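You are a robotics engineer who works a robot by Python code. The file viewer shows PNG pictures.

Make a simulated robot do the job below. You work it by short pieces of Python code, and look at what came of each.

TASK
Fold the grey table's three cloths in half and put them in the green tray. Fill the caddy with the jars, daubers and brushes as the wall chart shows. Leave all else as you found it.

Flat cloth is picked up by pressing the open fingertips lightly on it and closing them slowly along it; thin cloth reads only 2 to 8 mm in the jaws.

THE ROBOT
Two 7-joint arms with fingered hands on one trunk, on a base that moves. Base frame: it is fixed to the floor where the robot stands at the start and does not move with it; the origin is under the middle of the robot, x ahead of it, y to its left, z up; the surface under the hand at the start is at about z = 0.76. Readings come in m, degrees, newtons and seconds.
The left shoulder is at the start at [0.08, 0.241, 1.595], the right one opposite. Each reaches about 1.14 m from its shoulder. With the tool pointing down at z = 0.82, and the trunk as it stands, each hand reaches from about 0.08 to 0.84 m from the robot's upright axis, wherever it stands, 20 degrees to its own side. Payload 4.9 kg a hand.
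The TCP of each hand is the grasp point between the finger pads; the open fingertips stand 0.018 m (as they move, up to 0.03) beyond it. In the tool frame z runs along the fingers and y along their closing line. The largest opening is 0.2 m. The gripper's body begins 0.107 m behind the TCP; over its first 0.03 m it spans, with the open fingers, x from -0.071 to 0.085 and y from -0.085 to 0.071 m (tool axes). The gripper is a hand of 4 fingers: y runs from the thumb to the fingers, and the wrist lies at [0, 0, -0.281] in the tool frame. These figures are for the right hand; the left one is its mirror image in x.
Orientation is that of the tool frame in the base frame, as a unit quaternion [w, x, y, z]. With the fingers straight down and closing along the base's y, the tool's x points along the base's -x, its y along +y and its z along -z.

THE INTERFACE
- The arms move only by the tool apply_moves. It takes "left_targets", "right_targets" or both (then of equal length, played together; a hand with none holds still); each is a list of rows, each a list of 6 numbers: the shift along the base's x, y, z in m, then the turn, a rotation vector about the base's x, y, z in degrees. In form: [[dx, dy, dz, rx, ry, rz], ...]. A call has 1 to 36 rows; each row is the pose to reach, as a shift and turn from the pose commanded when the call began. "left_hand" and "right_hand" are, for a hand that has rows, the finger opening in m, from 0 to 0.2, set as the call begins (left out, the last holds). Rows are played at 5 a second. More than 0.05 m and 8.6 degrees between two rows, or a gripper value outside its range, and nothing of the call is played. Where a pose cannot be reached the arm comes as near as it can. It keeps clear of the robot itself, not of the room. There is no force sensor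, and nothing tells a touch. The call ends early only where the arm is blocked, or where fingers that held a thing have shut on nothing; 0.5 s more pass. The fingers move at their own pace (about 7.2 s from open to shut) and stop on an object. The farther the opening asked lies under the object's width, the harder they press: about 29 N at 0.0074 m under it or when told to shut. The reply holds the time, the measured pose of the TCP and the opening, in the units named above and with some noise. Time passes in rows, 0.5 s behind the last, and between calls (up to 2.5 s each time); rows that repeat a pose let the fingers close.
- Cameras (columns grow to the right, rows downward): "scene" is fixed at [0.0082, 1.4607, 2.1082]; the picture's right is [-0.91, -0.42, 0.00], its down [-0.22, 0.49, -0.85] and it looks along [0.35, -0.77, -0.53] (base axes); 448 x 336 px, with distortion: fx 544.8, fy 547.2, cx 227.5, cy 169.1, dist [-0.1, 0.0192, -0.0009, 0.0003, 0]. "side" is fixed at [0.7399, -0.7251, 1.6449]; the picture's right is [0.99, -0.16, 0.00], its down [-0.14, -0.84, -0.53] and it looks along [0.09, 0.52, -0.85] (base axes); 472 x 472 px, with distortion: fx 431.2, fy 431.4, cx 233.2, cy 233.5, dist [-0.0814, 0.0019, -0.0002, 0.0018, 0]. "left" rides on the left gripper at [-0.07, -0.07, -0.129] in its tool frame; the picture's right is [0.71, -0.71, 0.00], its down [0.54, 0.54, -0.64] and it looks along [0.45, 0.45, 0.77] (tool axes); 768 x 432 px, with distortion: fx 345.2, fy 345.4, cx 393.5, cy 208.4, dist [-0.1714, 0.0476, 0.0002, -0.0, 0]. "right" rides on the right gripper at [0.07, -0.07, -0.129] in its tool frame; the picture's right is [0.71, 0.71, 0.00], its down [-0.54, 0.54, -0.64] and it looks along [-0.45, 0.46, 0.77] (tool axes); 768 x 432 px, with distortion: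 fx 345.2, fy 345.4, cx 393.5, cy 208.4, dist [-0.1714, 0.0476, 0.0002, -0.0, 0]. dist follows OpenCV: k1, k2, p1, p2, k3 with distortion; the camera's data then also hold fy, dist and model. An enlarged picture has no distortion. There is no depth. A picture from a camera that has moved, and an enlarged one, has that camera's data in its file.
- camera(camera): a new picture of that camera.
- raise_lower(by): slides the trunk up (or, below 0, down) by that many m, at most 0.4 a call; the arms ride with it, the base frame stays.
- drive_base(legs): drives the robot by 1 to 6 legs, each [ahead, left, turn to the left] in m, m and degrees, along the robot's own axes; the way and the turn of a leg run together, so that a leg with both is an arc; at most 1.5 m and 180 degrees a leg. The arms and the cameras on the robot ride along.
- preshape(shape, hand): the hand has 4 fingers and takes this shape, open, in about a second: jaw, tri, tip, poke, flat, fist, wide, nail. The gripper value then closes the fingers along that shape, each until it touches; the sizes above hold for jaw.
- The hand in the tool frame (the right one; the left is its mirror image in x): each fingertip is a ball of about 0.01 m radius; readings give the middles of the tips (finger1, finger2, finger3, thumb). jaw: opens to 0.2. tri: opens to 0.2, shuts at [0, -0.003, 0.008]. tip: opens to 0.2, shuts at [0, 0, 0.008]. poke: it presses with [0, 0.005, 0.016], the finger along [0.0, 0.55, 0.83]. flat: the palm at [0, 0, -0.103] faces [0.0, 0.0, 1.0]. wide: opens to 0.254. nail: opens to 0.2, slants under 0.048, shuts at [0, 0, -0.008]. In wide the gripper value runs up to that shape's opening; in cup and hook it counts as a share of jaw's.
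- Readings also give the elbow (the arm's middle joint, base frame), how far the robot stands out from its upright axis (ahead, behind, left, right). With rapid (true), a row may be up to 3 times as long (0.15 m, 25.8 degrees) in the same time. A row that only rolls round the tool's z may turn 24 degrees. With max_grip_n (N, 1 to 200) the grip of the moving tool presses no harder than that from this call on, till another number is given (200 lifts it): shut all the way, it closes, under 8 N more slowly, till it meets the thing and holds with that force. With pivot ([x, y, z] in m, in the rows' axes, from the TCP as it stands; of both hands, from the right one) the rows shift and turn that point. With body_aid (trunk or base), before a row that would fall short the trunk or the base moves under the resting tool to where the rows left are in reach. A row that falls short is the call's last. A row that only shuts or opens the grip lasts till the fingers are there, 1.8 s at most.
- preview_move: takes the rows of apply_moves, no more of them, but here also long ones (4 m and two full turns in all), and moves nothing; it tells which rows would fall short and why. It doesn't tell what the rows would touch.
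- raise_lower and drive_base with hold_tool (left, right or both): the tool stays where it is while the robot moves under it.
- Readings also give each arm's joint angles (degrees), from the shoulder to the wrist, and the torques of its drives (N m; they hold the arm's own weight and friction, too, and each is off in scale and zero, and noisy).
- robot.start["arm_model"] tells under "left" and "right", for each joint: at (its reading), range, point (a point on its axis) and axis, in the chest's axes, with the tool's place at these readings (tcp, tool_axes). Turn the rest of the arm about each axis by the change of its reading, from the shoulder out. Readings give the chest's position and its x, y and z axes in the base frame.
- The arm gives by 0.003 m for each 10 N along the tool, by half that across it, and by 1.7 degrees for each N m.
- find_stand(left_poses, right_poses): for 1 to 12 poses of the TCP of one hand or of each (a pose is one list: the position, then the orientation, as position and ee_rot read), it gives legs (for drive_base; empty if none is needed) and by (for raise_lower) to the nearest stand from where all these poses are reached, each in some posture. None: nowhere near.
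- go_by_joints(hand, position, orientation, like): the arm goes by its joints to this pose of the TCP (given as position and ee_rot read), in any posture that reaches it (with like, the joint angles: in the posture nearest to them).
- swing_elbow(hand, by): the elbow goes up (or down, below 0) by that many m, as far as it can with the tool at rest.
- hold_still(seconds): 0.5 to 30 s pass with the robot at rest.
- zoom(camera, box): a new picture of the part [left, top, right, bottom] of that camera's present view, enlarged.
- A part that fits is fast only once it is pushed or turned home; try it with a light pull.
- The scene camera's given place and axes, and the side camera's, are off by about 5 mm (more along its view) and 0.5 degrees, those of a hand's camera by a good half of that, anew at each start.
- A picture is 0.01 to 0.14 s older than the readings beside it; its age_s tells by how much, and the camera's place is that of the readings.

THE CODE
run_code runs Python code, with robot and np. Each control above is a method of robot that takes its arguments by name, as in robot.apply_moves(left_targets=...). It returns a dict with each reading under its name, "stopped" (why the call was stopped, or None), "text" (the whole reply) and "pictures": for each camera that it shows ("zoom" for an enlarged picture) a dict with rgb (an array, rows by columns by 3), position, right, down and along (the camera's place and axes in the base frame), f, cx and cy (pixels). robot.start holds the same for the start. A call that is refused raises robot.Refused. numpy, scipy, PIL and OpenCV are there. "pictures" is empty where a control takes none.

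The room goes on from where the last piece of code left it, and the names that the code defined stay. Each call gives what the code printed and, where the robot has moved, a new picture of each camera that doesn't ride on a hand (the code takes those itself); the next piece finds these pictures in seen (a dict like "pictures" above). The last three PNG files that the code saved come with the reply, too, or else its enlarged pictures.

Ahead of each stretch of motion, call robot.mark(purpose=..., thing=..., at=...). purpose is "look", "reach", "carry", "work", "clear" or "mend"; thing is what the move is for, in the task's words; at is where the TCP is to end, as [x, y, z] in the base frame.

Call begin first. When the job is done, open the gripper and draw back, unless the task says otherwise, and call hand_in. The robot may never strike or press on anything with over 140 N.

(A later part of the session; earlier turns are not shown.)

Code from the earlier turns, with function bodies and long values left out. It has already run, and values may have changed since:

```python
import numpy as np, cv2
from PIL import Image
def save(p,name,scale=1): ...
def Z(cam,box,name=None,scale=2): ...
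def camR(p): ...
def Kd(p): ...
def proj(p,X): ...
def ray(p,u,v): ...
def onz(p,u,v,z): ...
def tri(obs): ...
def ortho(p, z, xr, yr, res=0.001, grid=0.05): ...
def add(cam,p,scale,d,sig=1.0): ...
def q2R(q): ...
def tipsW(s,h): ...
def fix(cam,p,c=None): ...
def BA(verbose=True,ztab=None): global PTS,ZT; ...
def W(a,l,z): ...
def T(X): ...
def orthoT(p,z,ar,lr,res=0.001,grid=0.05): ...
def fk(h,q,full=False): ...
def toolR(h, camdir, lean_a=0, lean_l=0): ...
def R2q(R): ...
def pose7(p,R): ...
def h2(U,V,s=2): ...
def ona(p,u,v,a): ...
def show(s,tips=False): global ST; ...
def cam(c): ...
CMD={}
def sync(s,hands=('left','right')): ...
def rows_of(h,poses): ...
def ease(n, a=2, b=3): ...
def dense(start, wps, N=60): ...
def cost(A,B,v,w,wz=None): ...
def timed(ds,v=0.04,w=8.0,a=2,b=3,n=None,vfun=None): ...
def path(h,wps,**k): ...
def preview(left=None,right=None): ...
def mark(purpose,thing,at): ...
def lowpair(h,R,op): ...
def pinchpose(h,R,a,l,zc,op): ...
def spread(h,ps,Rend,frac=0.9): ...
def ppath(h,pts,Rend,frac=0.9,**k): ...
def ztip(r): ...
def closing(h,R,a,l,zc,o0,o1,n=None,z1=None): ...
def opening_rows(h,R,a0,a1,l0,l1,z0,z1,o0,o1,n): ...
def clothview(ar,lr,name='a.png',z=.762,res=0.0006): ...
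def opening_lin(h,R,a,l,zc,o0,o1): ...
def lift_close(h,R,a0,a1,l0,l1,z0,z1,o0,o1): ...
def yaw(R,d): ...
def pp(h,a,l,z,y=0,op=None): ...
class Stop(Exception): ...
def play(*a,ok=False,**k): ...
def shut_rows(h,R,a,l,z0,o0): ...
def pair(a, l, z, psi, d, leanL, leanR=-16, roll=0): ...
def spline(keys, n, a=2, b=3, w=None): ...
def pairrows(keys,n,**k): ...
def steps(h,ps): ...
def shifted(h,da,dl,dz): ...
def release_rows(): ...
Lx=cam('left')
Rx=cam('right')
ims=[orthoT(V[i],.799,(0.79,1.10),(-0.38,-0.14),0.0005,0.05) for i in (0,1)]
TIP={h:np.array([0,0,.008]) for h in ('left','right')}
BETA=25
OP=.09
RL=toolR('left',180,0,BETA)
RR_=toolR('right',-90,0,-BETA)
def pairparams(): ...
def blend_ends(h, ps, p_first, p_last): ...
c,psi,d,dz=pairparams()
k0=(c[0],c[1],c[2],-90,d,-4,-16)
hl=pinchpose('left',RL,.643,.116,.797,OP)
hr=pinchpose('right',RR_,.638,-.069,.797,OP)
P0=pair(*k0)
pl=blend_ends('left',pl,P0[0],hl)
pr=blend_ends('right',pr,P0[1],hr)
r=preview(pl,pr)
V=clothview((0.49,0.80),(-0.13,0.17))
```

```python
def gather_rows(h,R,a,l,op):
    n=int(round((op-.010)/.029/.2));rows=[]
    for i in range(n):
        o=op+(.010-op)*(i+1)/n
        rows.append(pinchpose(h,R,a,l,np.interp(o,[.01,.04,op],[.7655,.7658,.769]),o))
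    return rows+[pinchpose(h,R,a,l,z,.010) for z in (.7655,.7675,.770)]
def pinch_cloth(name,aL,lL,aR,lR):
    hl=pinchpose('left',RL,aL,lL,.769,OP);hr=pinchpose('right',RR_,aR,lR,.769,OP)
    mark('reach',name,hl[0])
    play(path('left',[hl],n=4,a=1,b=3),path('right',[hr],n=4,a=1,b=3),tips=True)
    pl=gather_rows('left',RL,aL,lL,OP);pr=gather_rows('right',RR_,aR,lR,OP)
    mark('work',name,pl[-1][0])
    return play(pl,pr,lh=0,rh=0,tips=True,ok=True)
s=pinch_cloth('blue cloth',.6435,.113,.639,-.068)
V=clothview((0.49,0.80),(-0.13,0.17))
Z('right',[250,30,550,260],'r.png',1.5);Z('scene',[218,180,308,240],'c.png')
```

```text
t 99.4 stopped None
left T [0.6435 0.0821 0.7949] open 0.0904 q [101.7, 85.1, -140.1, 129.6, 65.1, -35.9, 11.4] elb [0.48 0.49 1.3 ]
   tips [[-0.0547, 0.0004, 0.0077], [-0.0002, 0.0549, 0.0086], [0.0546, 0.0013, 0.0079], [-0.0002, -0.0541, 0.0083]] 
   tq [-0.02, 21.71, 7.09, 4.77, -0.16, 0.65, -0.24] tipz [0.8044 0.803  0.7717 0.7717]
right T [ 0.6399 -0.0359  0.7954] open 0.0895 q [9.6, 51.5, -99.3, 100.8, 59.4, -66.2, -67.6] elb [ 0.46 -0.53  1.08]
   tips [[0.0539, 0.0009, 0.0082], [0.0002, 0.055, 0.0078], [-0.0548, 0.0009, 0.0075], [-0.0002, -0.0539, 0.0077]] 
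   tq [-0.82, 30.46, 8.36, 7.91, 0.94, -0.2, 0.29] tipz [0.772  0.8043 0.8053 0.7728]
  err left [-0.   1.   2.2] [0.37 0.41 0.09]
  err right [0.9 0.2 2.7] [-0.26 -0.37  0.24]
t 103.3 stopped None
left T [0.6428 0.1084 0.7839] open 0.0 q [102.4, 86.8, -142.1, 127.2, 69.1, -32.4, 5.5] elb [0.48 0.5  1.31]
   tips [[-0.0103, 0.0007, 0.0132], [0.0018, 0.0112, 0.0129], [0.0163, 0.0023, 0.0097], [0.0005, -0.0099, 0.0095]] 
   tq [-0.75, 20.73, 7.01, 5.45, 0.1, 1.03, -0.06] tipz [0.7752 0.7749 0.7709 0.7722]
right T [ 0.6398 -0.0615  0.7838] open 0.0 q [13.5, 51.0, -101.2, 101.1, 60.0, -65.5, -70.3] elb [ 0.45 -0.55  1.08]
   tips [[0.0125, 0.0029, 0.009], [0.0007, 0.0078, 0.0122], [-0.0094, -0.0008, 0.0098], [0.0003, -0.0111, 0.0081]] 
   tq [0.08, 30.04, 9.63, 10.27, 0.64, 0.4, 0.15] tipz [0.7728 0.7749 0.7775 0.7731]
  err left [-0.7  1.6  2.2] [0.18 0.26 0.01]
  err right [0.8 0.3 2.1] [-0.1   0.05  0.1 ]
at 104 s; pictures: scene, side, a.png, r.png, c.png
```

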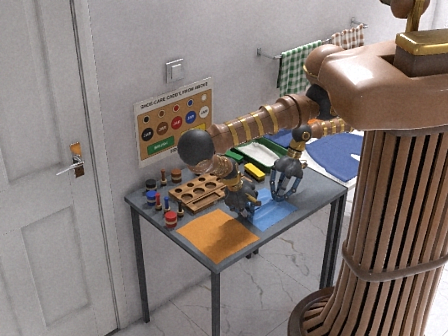

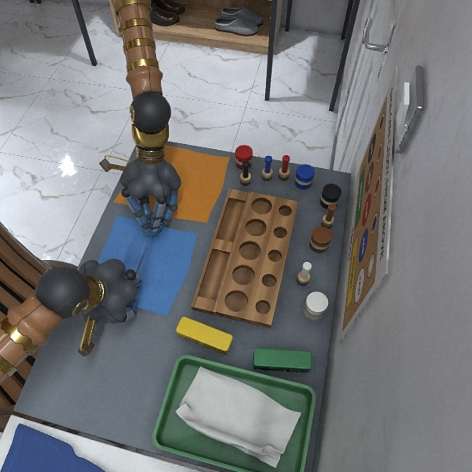

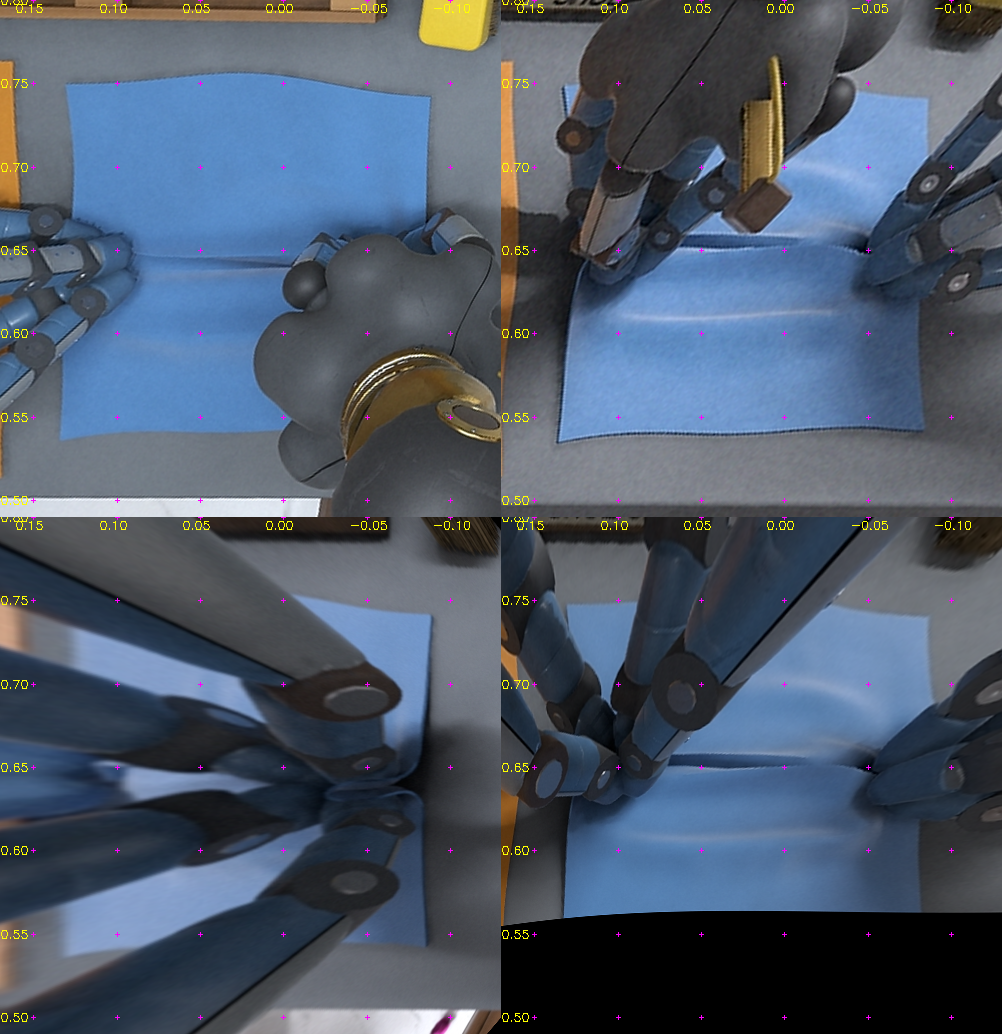

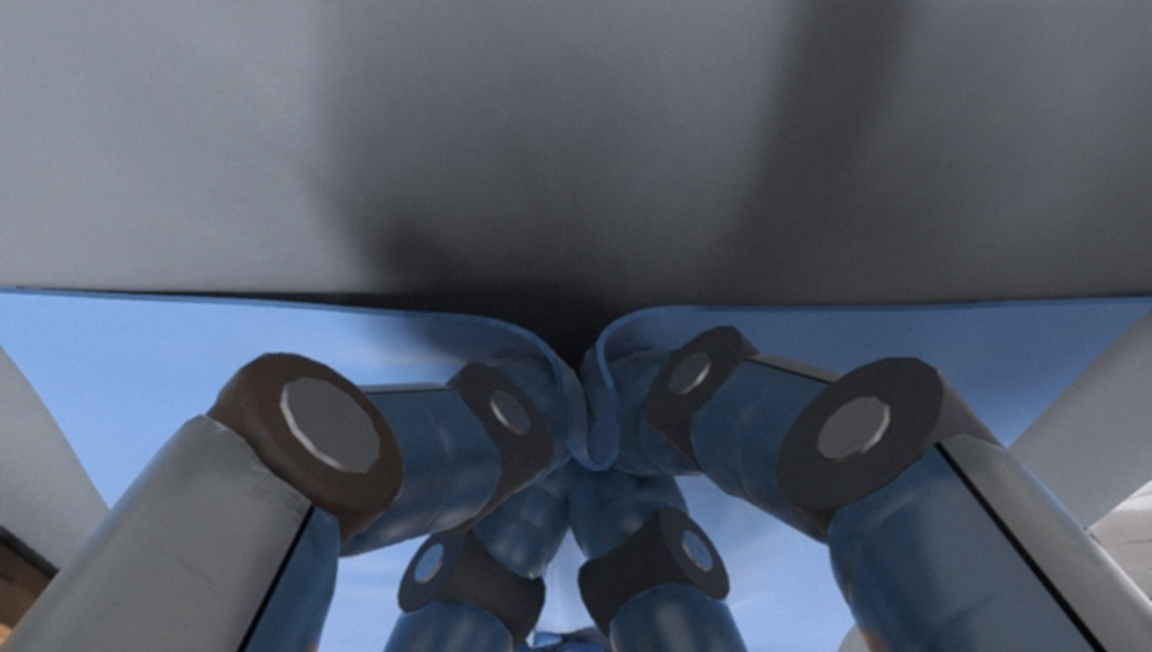

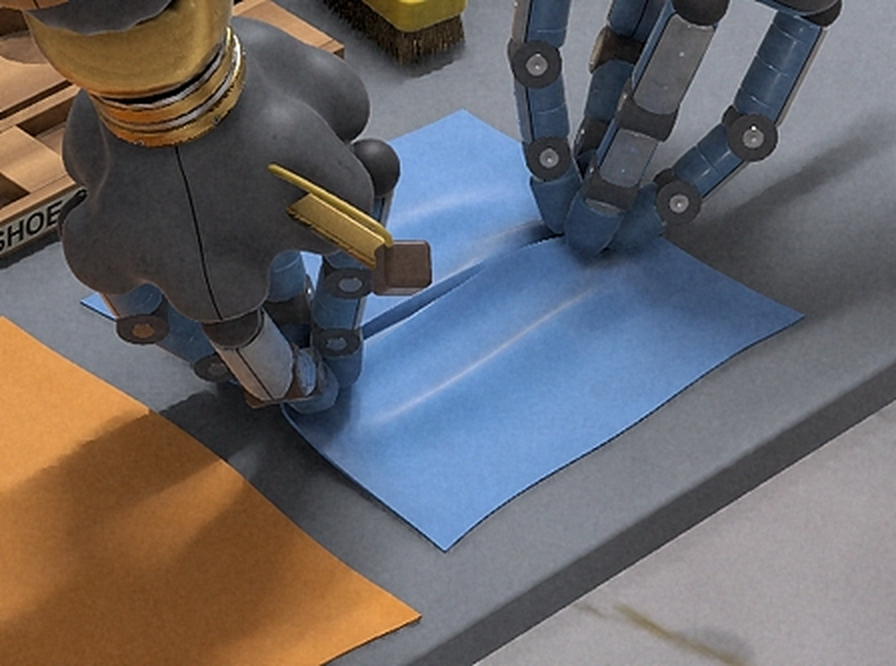

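```python
TIP={h:np.array([0,0,.010]) for h in ('left','right')}
c,psi,d,dz=pairparams();print(c,psi,d,dz)
k0=(c[0],c[1],c[2],0,d,BETA,-BETA)
k1=(.652,c[1]-.003,.915,-3,d-.001,17,-20)
pl,pr=pairrows([k0,(c[0],c[1],.83,0,d-.0005,23,-24),k1],9,a=4,b=2)
P0=pair(*k0);pl=blend_ends('left',pl,P0[0],pl[-1]);pr=blend_ends('right',pr,P0[1],pr[-1])
r=preview(pl,pr);assert 'every row is in reach' in r['text']
mark('work','blue cloth',pl[-1][0])
s=play(pl,pr,tips=True)
zr=Z('right',[200,0,600,300],'a.png',1.5);zl=Z('left',[150,0,600,300],'b.png',1.5)
zs=Z('scene',[218,160,308,228],'c.png')
```

```text
[0.64125    0.0225     0.77266993] -1.6101758656529648 0.0800735355558033 0.0
every row is in reach
left fingertips at the last pose, as now bent (base frame): [[0.635, -0.169, 0.915], [0.647, -0.172, 0.914], [0.655, -0.162, 0.915], [0.639, -0.158, 0.912]]
right fingertips at the last pose, as now bent (base frame): [[0.561, -0.309, 0.914], [0.57, -0.3, 0.915], [0.582, -0.306, 0.917], [0.577, -0.317, 0.915]]
t 106.1 stopped None
left T [0.6567 0.102  0.9244] open 0.0 q [99.9, 101.8, -128.4, 141.6, 75.2, -41.8, 15.6] elb [0.5  0.49 1.43]
   tips [[-0.0093, -0.0002, 0.0129], [0.0025, 0.006, 0.011], [0.0141, -0.0002, 0.0073], [-0.0004, -0.0112, 0.0111]] 
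   tq [-0.51, 21.96, 8.74, 3.74, 0.28, 0.69, -0.14] tipz [0.914  0.9146 0.9144 0.9115]
right T [ 0.6477 -0.0623  0.9249] open 0.0 q [8.6, 61.1, -91.7, 111.1, 66.0, -79.0, -56.4] elb [ 0.5  -0.55  1.15]
   tips [[0.0135, 0.0037, 0.0093], [0.0007, 0.0096, 0.0124], [-0.0102, -0.001, 0.0103], [-0.0002, -0.011, 0.009]] 
   tq [0.71, 36.36, 13.26, 8.21, 0.33, 0.86, 0.12] tipz [0.9138 0.9154 0.9174 0.9139]
  err left [ 0.4  0.6 -0.2] [-0.23  0.02  0.09]
  err right [0.  0.6 0.5] [-0.19 -0.05  0.28]
at 109 s; pictures: scene, side, a.png, b.png, c.png
```

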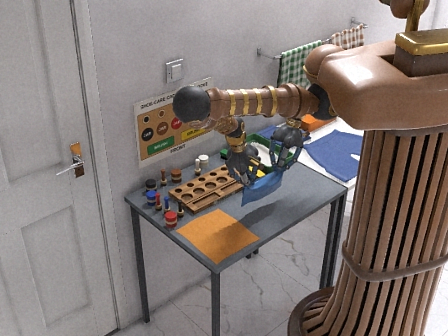

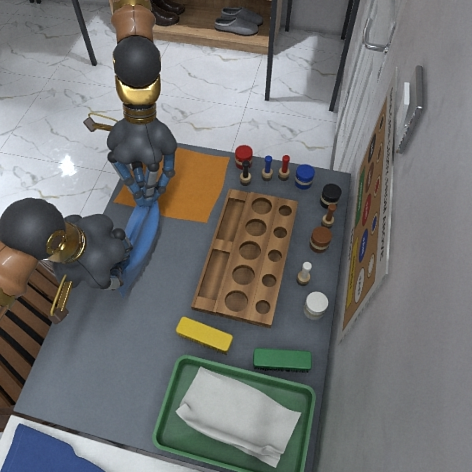

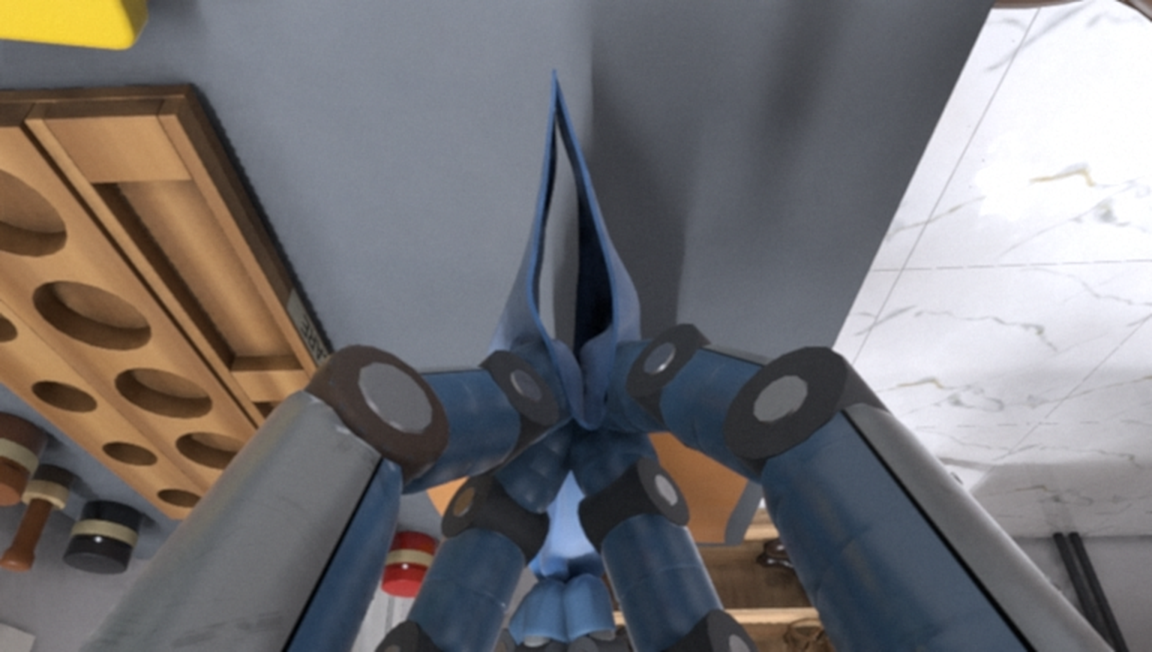

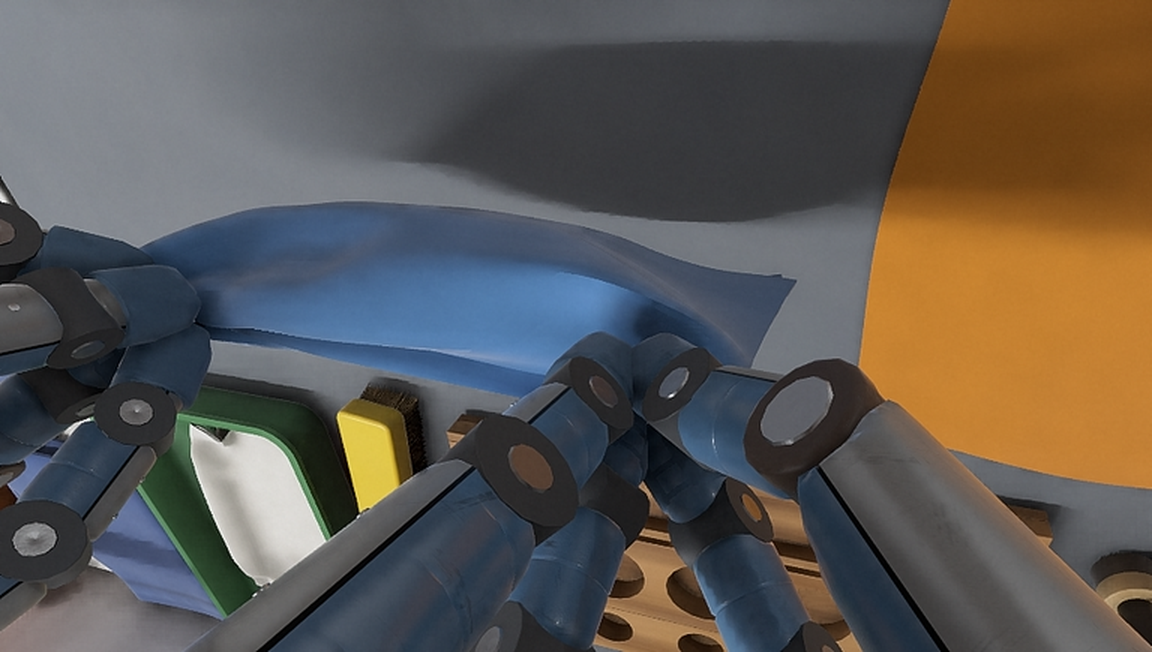

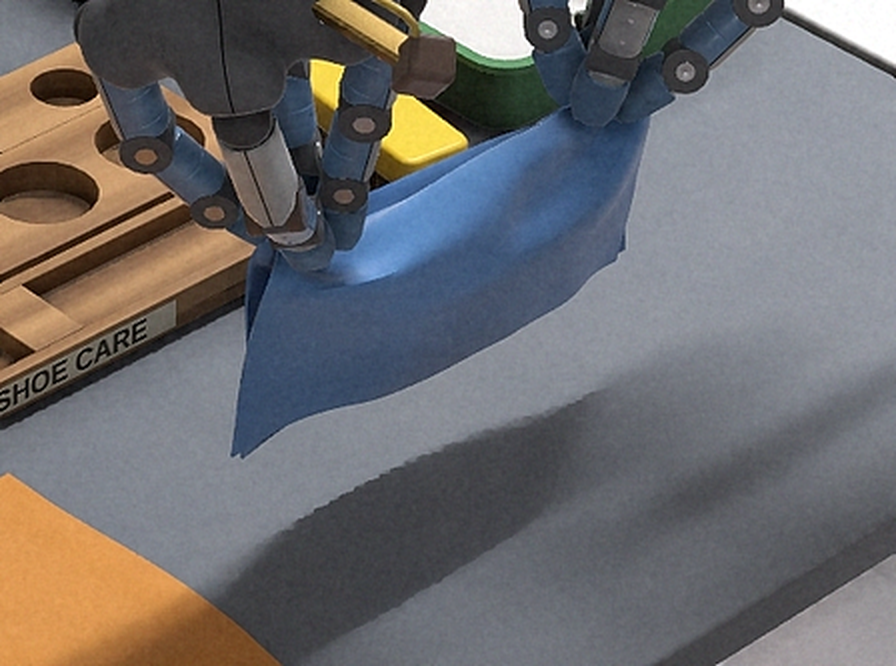

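```python
A0=.9355;D=k1[4]
keys=[k1,(.80,-.05,.928,-48,D,6,-14),(.922,-.105,.908,-86,D,-3,-9),(A0,-.135,.884,-90,D,-4,-9),(A0,-.178,.868,-90,D,-4,-9),(A0,-.247,.833,-90,D,-4,-9),(A0,-.298,.792,-90,D,-4,-9)]
pl,pr=pairrows(keys,30,b=4,w=[1,1,1.3,.003,1,.003,.003])
print(steps('left',pl),steps('right',pr))
r=preview(pl,pr);assert 'every row is in reach' in r['text']
mark('carry','blue cloth',pl[-1][0])
s=play(pl,pr,tips=True)
zsd=Z('side',[150,300,322,472],'a.png');zs=Z('scene',[225,115,305,175],'c.png');Lx=cam('left');save(Lx,'l.png',1.5)
```

```text
(np.float64(0.026), np.float64(6.0)) (np.float64(0.024), np.float64(5.9))
every row is in reach
left fingertips at the last pose, as now bent (base frame): [[0.815, -0.662, 0.789], [0.812, -0.675, 0.791], [0.822, -0.684, 0.795], [0.827, -0.666, 0.792]]
right fingertips at the last pose, as now bent (base frame): [[0.67, -0.596, 0.792], [0.68, -0.605, 0.791], [0.675, -0.618, 0.793], [0.662, -0.613, 0.792]]
t 115.5 stopped None
left T [ 1.0141 -0.2977  0.802 ] open 0.0 q [23.2, 81.5, -117.7, 62.6, 90.6, -59.3, -67.7] elb [0.8  0.02 1.28]
   tips [[-0.0096, 0.0018, 0.0131], [0.0018, 0.0064, 0.0112], [0.014, 0.0014, 0.0082], [0.0, -0.0102, 0.0113]] 
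   tq [0.44, 37.23, 11.26, -2.2, -0.45, 0.34, -0.11] tipz [0.7883 0.7906 0.7946 0.7912]
right T [ 0.8555 -0.298   0.802 ] open 0.0 q [10.6, 54.8, -83.4, 79.9, 47.5, -82.9, -2.1] elb [ 0.48 -0.55  1.11]
   tips [[0.0135, 0.0037, 0.0093], [0.0001, 0.0089, 0.0128], [-0.0103, 0.0004, 0.0103], [0.0004, -0.0104, 0.0094]] 
   tq [0.32, 44.1, 11.46, 10.03, 0.09, -0.11, 0.2] tipz [0.7916 0.7903 0.7931 0.7916]
  err left [0.2 0.3 0. ] [-0.47 -0.23 -0.06]
  err right [0.7 0.  0.1] [-0.38 -0.16  0.05]
at 116 s; pictures: scene, side, a.png, c.png, l.png
```

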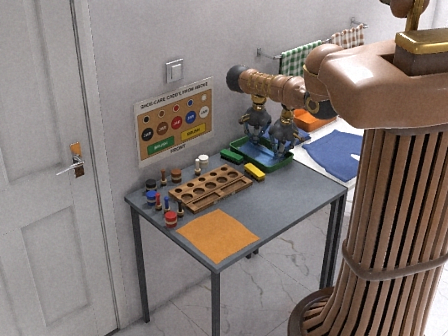

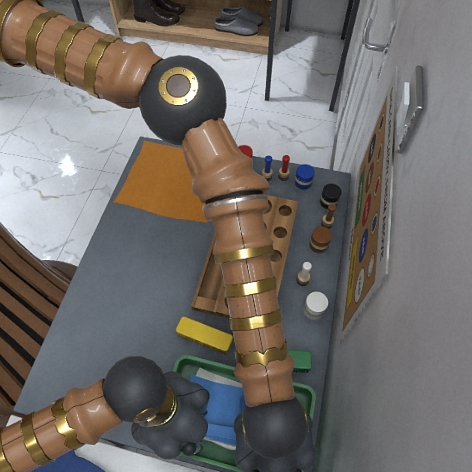

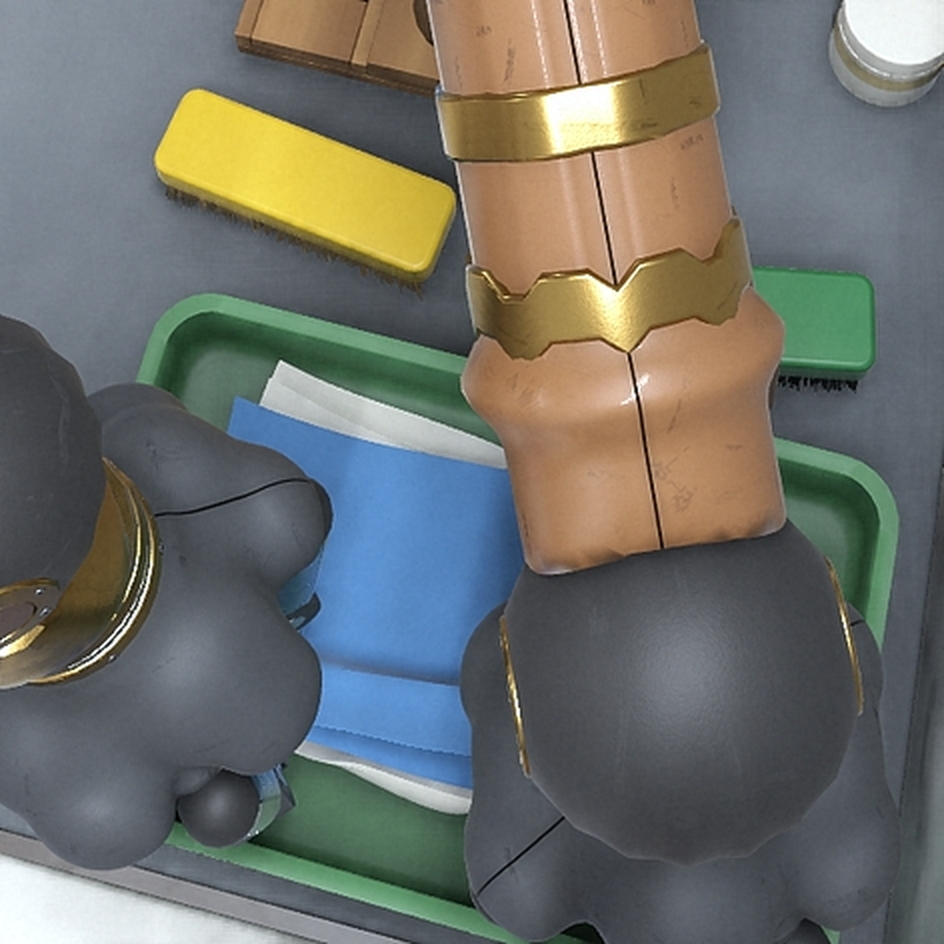

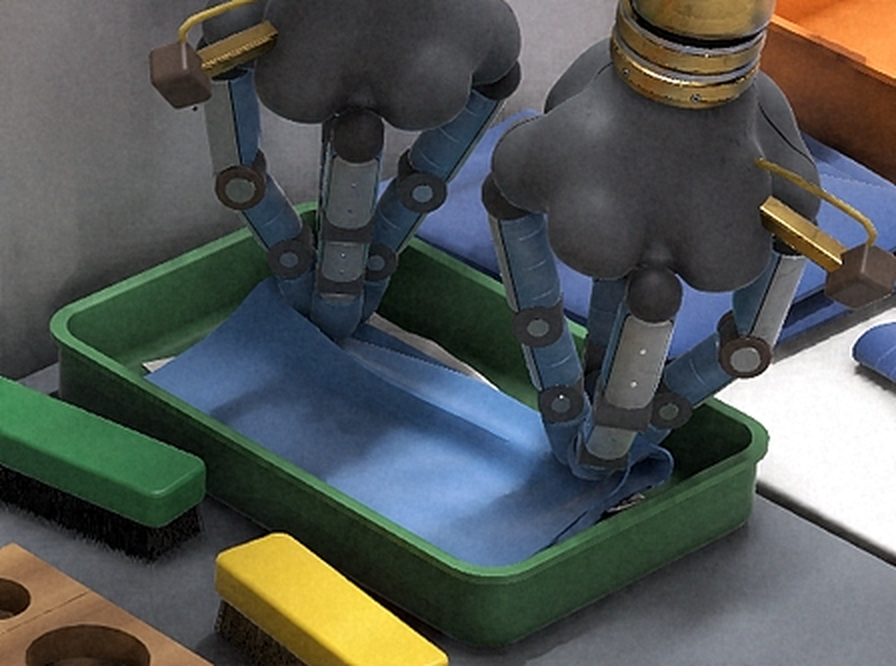

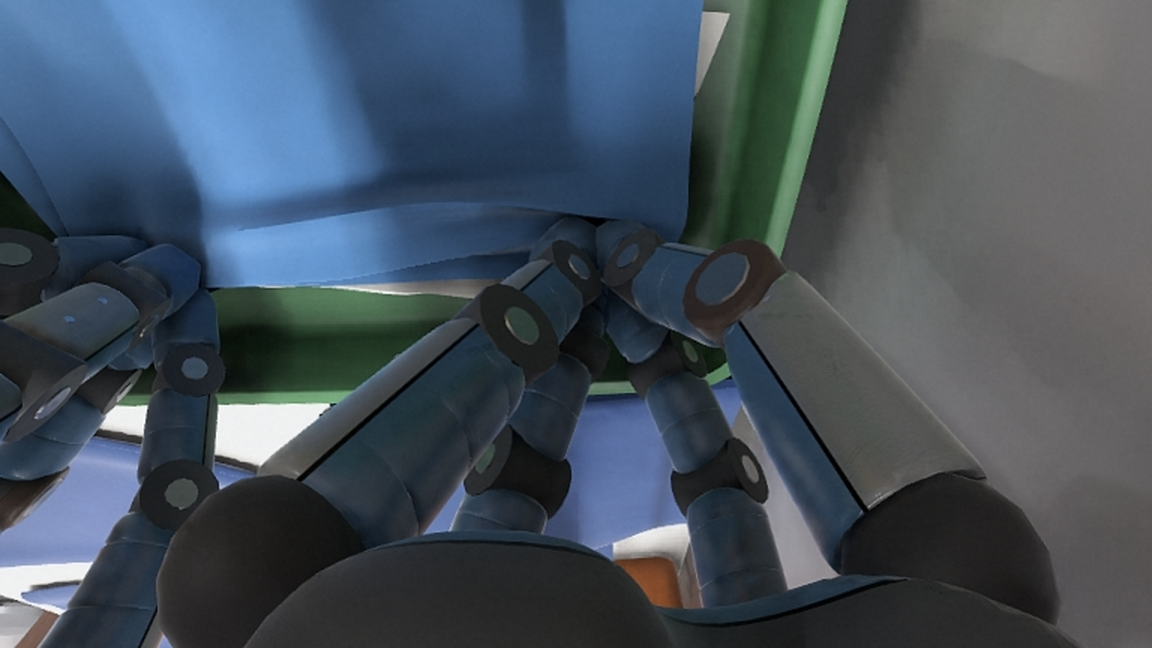

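```python
def release_rows():
    B=[(0,.000),(0,.000),(0,.000),(0,.001),(0,.002),(-.002,.005),(-.007,.012),(-.014,.023),(-.019,.038),(-.02,.055)]
    return [shifted('left',-.002*min(1,i/3),*b) for i,b in enumerate(B)],[shifted('right',.003*min(1,i/3),*b) for i,b in enumerate(B)]
pl,pr=release_rows()
mark('clear','blue cloth',pl[-1][0])
s=play(pl,pr,lh=.034,rh=.034)
Rx=cam('right');save(Rx,'r.png',1.5);zs=Z('scene',[225,115,305,175],'c.png')
TIP={h:np.array([0,0,.008]) for h in ('left','right')}
c,psi,d,dz=pairparams();print(c,psi,d,dz)
k0=(c[0],c[1],c[2],-90,d,-4,-9)
hl=pinchpose('left',RL,.6435,.364,.797,OP);hr=pinchpose('right',RR_,.639,.182,.797,OP)
pl,pr=pairrows([k0,(.86,-.22,.885,-72,.078,4,-14),(.69,.12,.88,-15,.068,20,-23),(.641,.273,.8135,0,.057,BETA,-BETA)],24,b=4)
P0=pair(*k0)
pl=blend_ends('left',pl,P0[0],hl);pr=blend_ends('right',pr,P0[1],hr)
print(steps('left',pl),steps('right',pr));r=preview(pl,pr)
```

```text
t 118.6 stopped None
left T [ 1.0112 -0.3173  0.8577] open 0.034 q [22.7, 85.7, -115.7, 65.2, 92.9, -63.1, -66.3] elb [0.8  0.01 1.31]
right T [ 0.8585 -0.3179  0.8573] open 0.0344 q [12.9, 57.4, -81.0, 84.3, 49.9, -87.9, -2.6] elb [ 0.48 -0.57  1.13]
  err left [-0.7  0.7  0.7] [-0.04  0.15 -0.05]
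  err right [0.6 0.1 0.4] [-0.38 -0.16  0.05]
[ 0.93577381 -0.318       0.84898525] -89.99999999999987 0.07666021354709945 1.9751419329305797e-05
(np.float64(0.038), np.float64(5.2)) (np.float64(0.038), np.float64(5.1))
left hand would fall short: row 23, 24 (row 23: joint 1, 3 at its end (1 is at the shoulder); short by 0.015 m and 1.0 degrees; another posture of the arm reaches the last pose; with body_aid the robot looks for a place from which the rows are in reach)
left fingertips at the last pose, as now bent (base frame): [[0.696, 0.043, 0.821], [0.731, 0.028, 0.822], [0.745, 0.06, 0.805], [0.71, 0.075, 0.805]]
right fingertips at the last pose, as now bent (base frame): [[0.649, -0.058, 0.806], [0.663, -0.026, 0.822], [0.698, -0.041, 0.822], [0.684, -0.073, 0.806]]
at 119 s; pictures: scene, side, r.png, c.png
```

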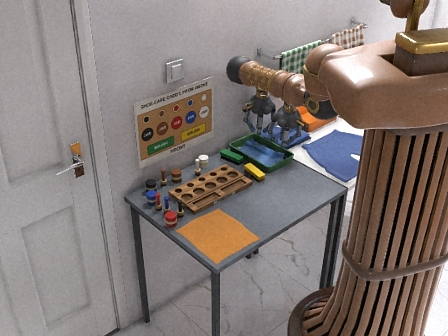

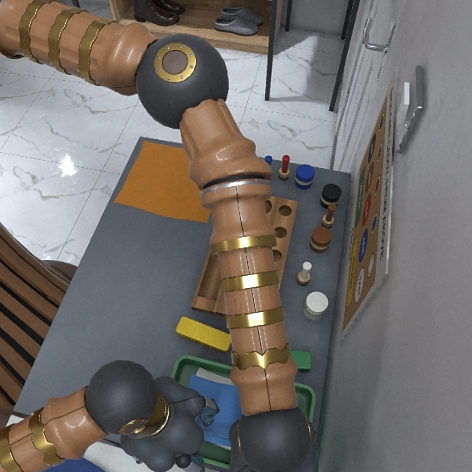

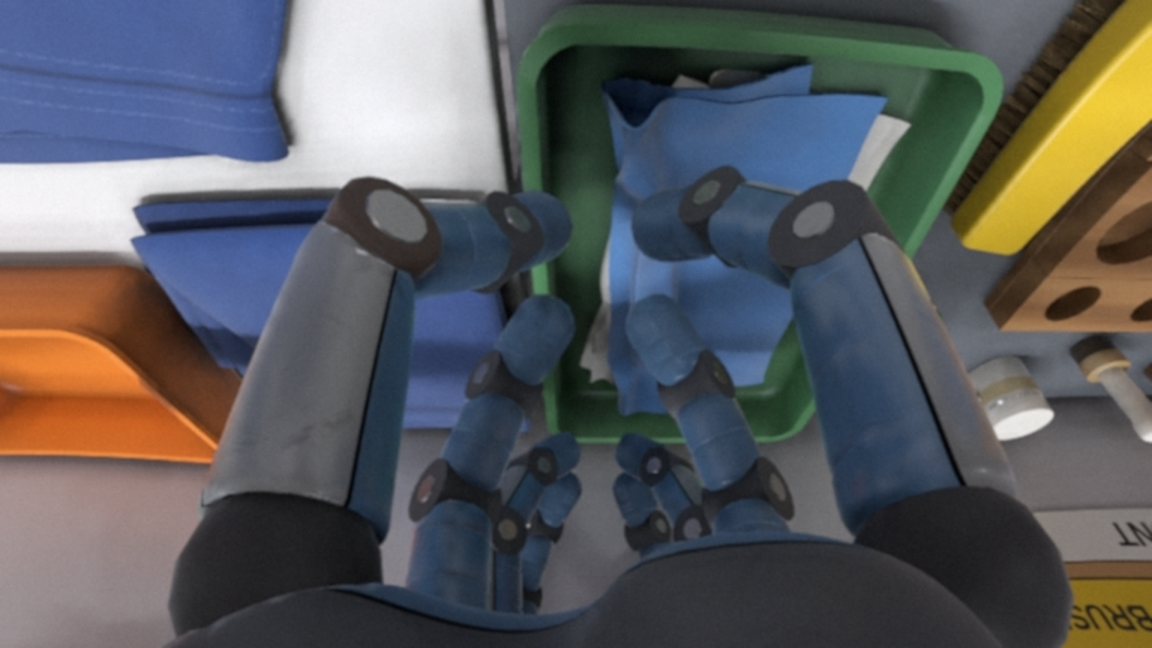

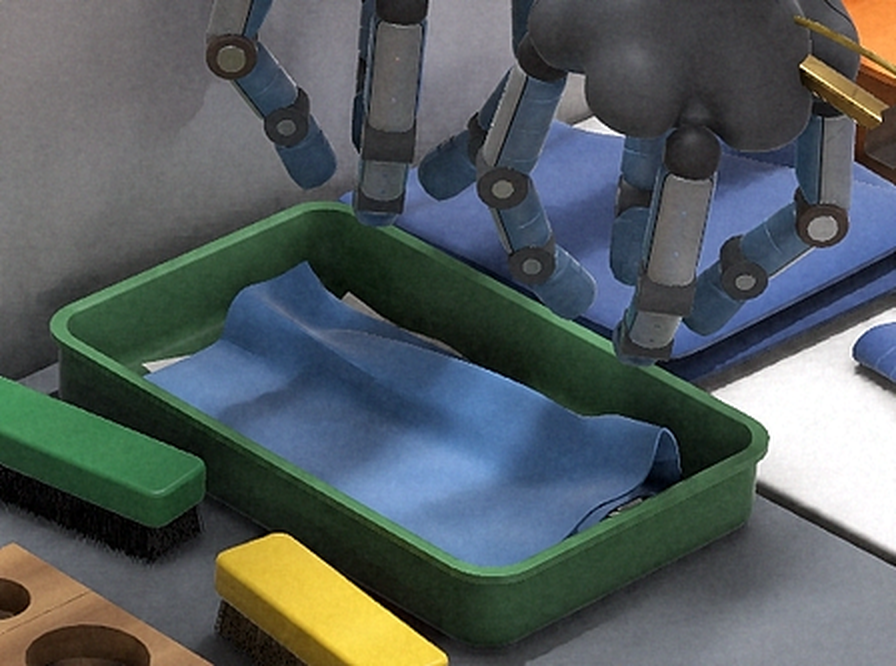

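```python
V=clothview((0.79,1.10),(-0.38,-0.14),z=.772,res=0.0005)
zr=Z('right',[380,20,630,160],'b.png',1.5);zl=Z('left',[80,0,560,200],'c.png',1.5)
```

```text
at 119 s; pictures: a.png, b.png, c.png
```

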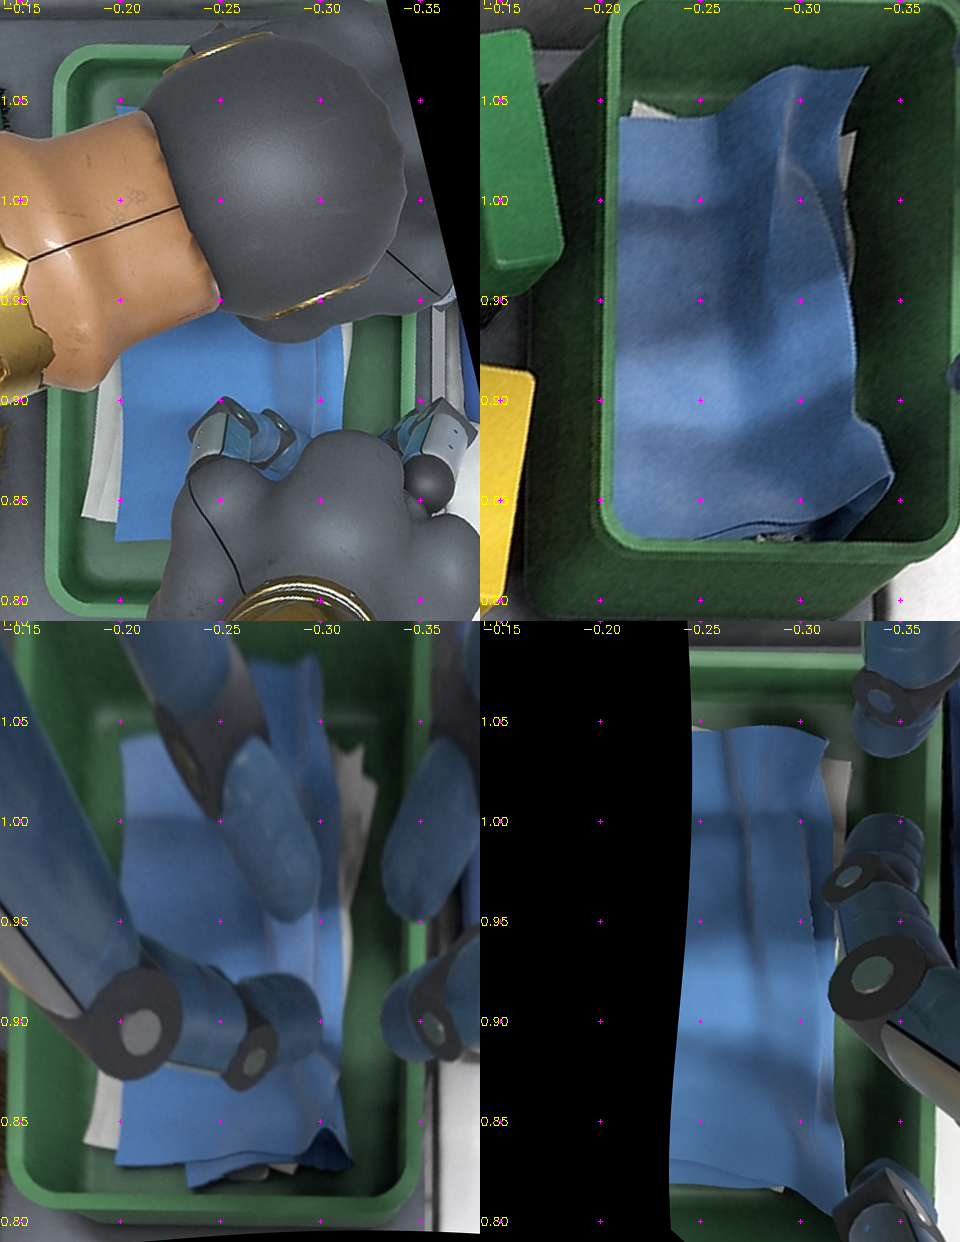

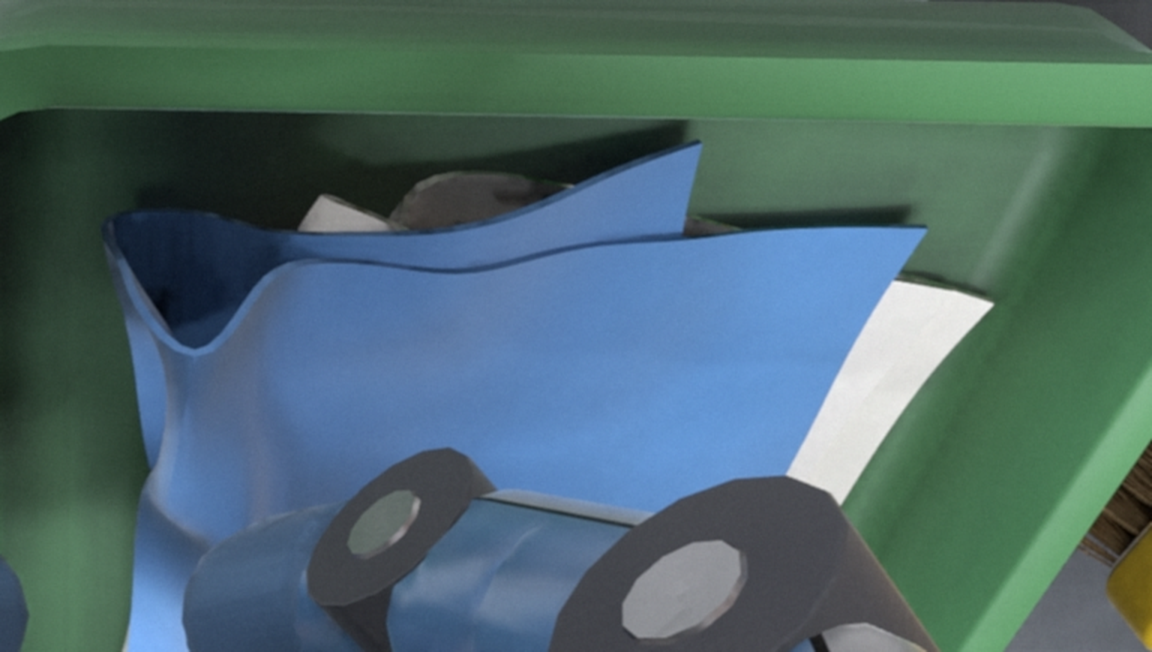

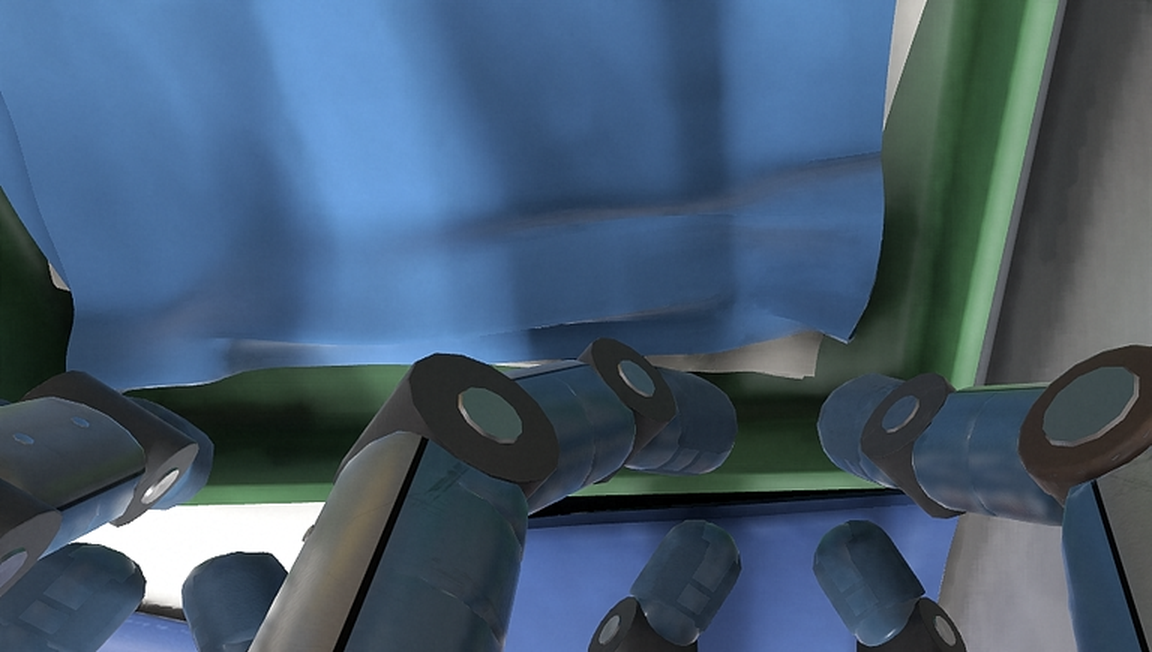

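```python
zs=Z('scene',[265,140,305,170],'a.png');zs2=Z('scene',[235,128,275,158],'c.png')
ps,pr_,pl_=fix('scene',zs),fix('right',zr),fix('left',zl)
pS=fix('scene',robot.zoom(camera='scene',box=[225,115,305,175])['pictures']['zoom'])
X,e=tri([(pS,*h2(665,428)),(pr_,*h2(195,355,1.5))]);print('peak',T(X).round(4),e)
X,e=tri([(pS,*h2(681,472)),(pr_,*h2(105,228,1.5))]);print('foot',T(X).round(4),e)
X,e=tri([(pS,*h2(307,262)),(pl_,*h2(851,342,1.5))]);print('far tip',T(X).round(4),e)
X,e=tri([(pS,*h2(240,290)),(pl_,*h2(882,155,1.5))]);print('far shoulder',T(X).round(4),e)
for uv in ((700,142),(927,227)): print(T(onz(pr_,*h2(*uv,1.5),.769)).round(4))
```

```text
peak [ 0.8293 -0.3053  0.8046] [0.001, 0.001]
foot [ 0.8262 -0.3163  0.7789] [0.0007, 0.0007]
far tip [ 1.0371 -0.3037  0.795 ] [0.0, 0.0]
far shoulder [ 1.0379 -0.2584  0.798 ] [0.0036, 0.0036]
[ 0.8177 -0.2325  0.769 ]
[ 0.8296 -0.1949  0.769 ]
at 119 s; pictures: a.png, c.png
```

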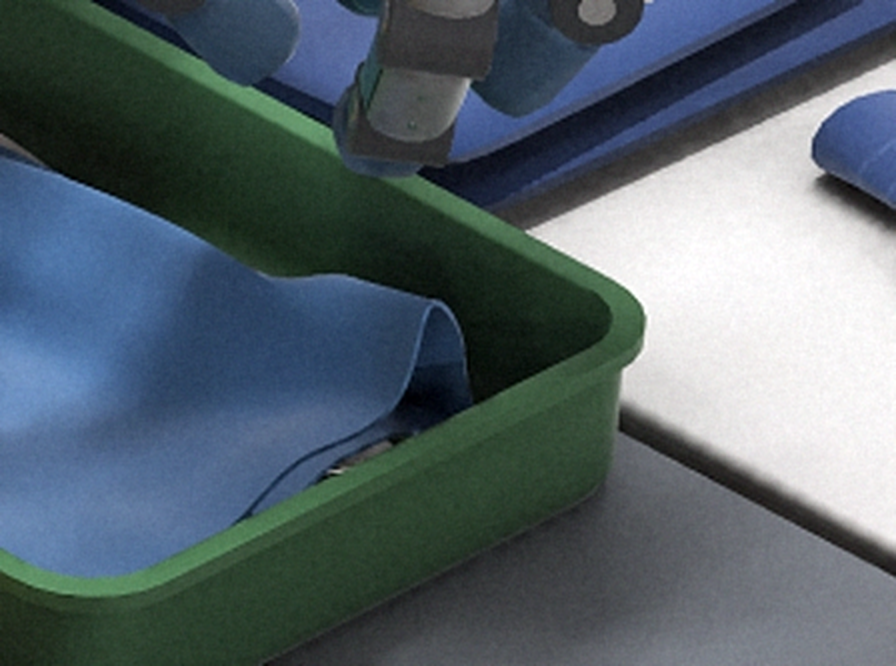

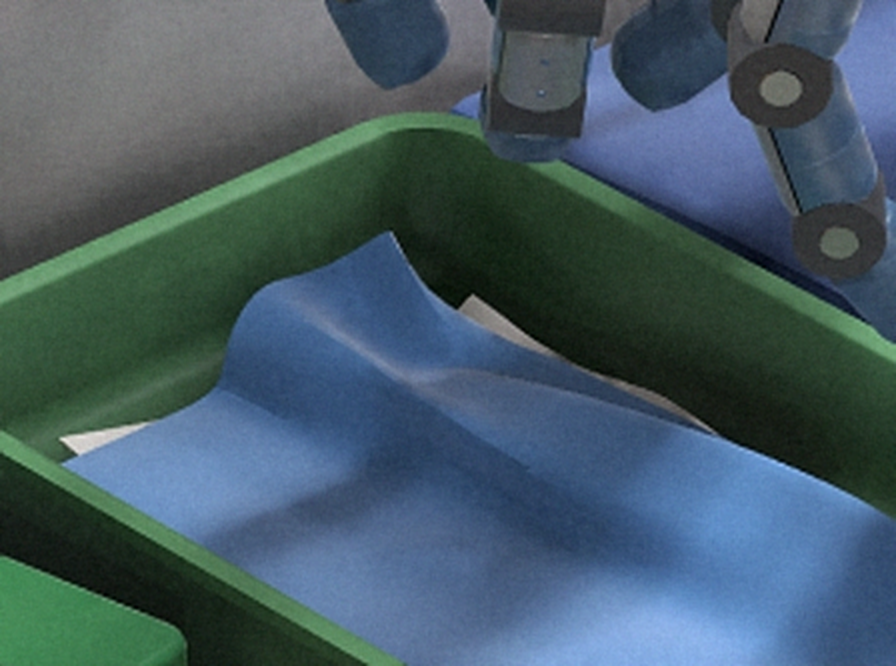

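```python
TL=toolR('left',90,-4,0);TR=toolR('right',180,-9,0)
print((TL*CMD['left'][1].inv()).magnitude(),(TR*CMD['right'][1].inv()).magnitude())
def tippose(R,a,l,z,t=.008): return (W(a,l,z)-R.apply([0,0,t]),R)
hl=tippose(TL,1.016,-.301,.789);hr=tippose(TR,.850,-.305,.798)
pl=path('left',[(hl[0]+[0,0,.03],TL,.02),hl],n=6);pr=path('right',[(hr[0]+[0,0,.03],TR,.02),hr],n=6)
mark('mend','blue cloth',hl[0])
s=play(pl,pr,lh=.038,rh=.038,tips=True)
zr=Z('right',[280,40,560,240],'b.png',1.5);zl=Z('left',[280,40,560,240],'c.png',1.5);zs=Z('scene',[225,115,305,175],'a.png')
```

```text
1.5996667316366358e-17 2.2293896461526777e-16
t 120.3 stopped None
left T [ 1.0152 -0.3     0.7974] open 0.0373 q [22.3, 80.8, -117.4, 60.6, 91.4, -59.7, -69.1] elb [0.79 0.01 1.27]
   tips [[-0.0297, -0.0002, 0.008], [-0.0006, 0.0271, 0.0084], [0.028, 0.0004, 0.0079], [-0.0002, -0.0284, 0.0082]] 
   tq [-0.87, 35.59, 10.72, -1.06, 0.0, 0.63, -0.04] tipz [0.788  0.7878 0.7909 0.7904]
right T [ 0.8496 -0.3045  0.8058] open 0.038 q [12.0, 54.5, -83.6, 81.6, 47.3, -83.8, -2.2] elb [ 0.47 -0.56  1.11]
   tips [[0.0293, 0.0008, 0.0072], [-0.0002, 0.0294, 0.008], [-0.028, -0.0001, 0.0084], [-0.0006, -0.0289, 0.008]] 
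   tq [0.54, 44.78, 11.61, 9.73, -0.2, 0.28, 0.25] tipz [0.7954 0.801  0.8008 0.7949]
  err left [-0.2  1.   0.4] [-0.24  0.31 -0.15]
  err right [ 0.9  0.5 -0.1] [-0.47 -0.02  0.04]
at 120 s; pictures: scene, side, b.png, c.png, a.png
```

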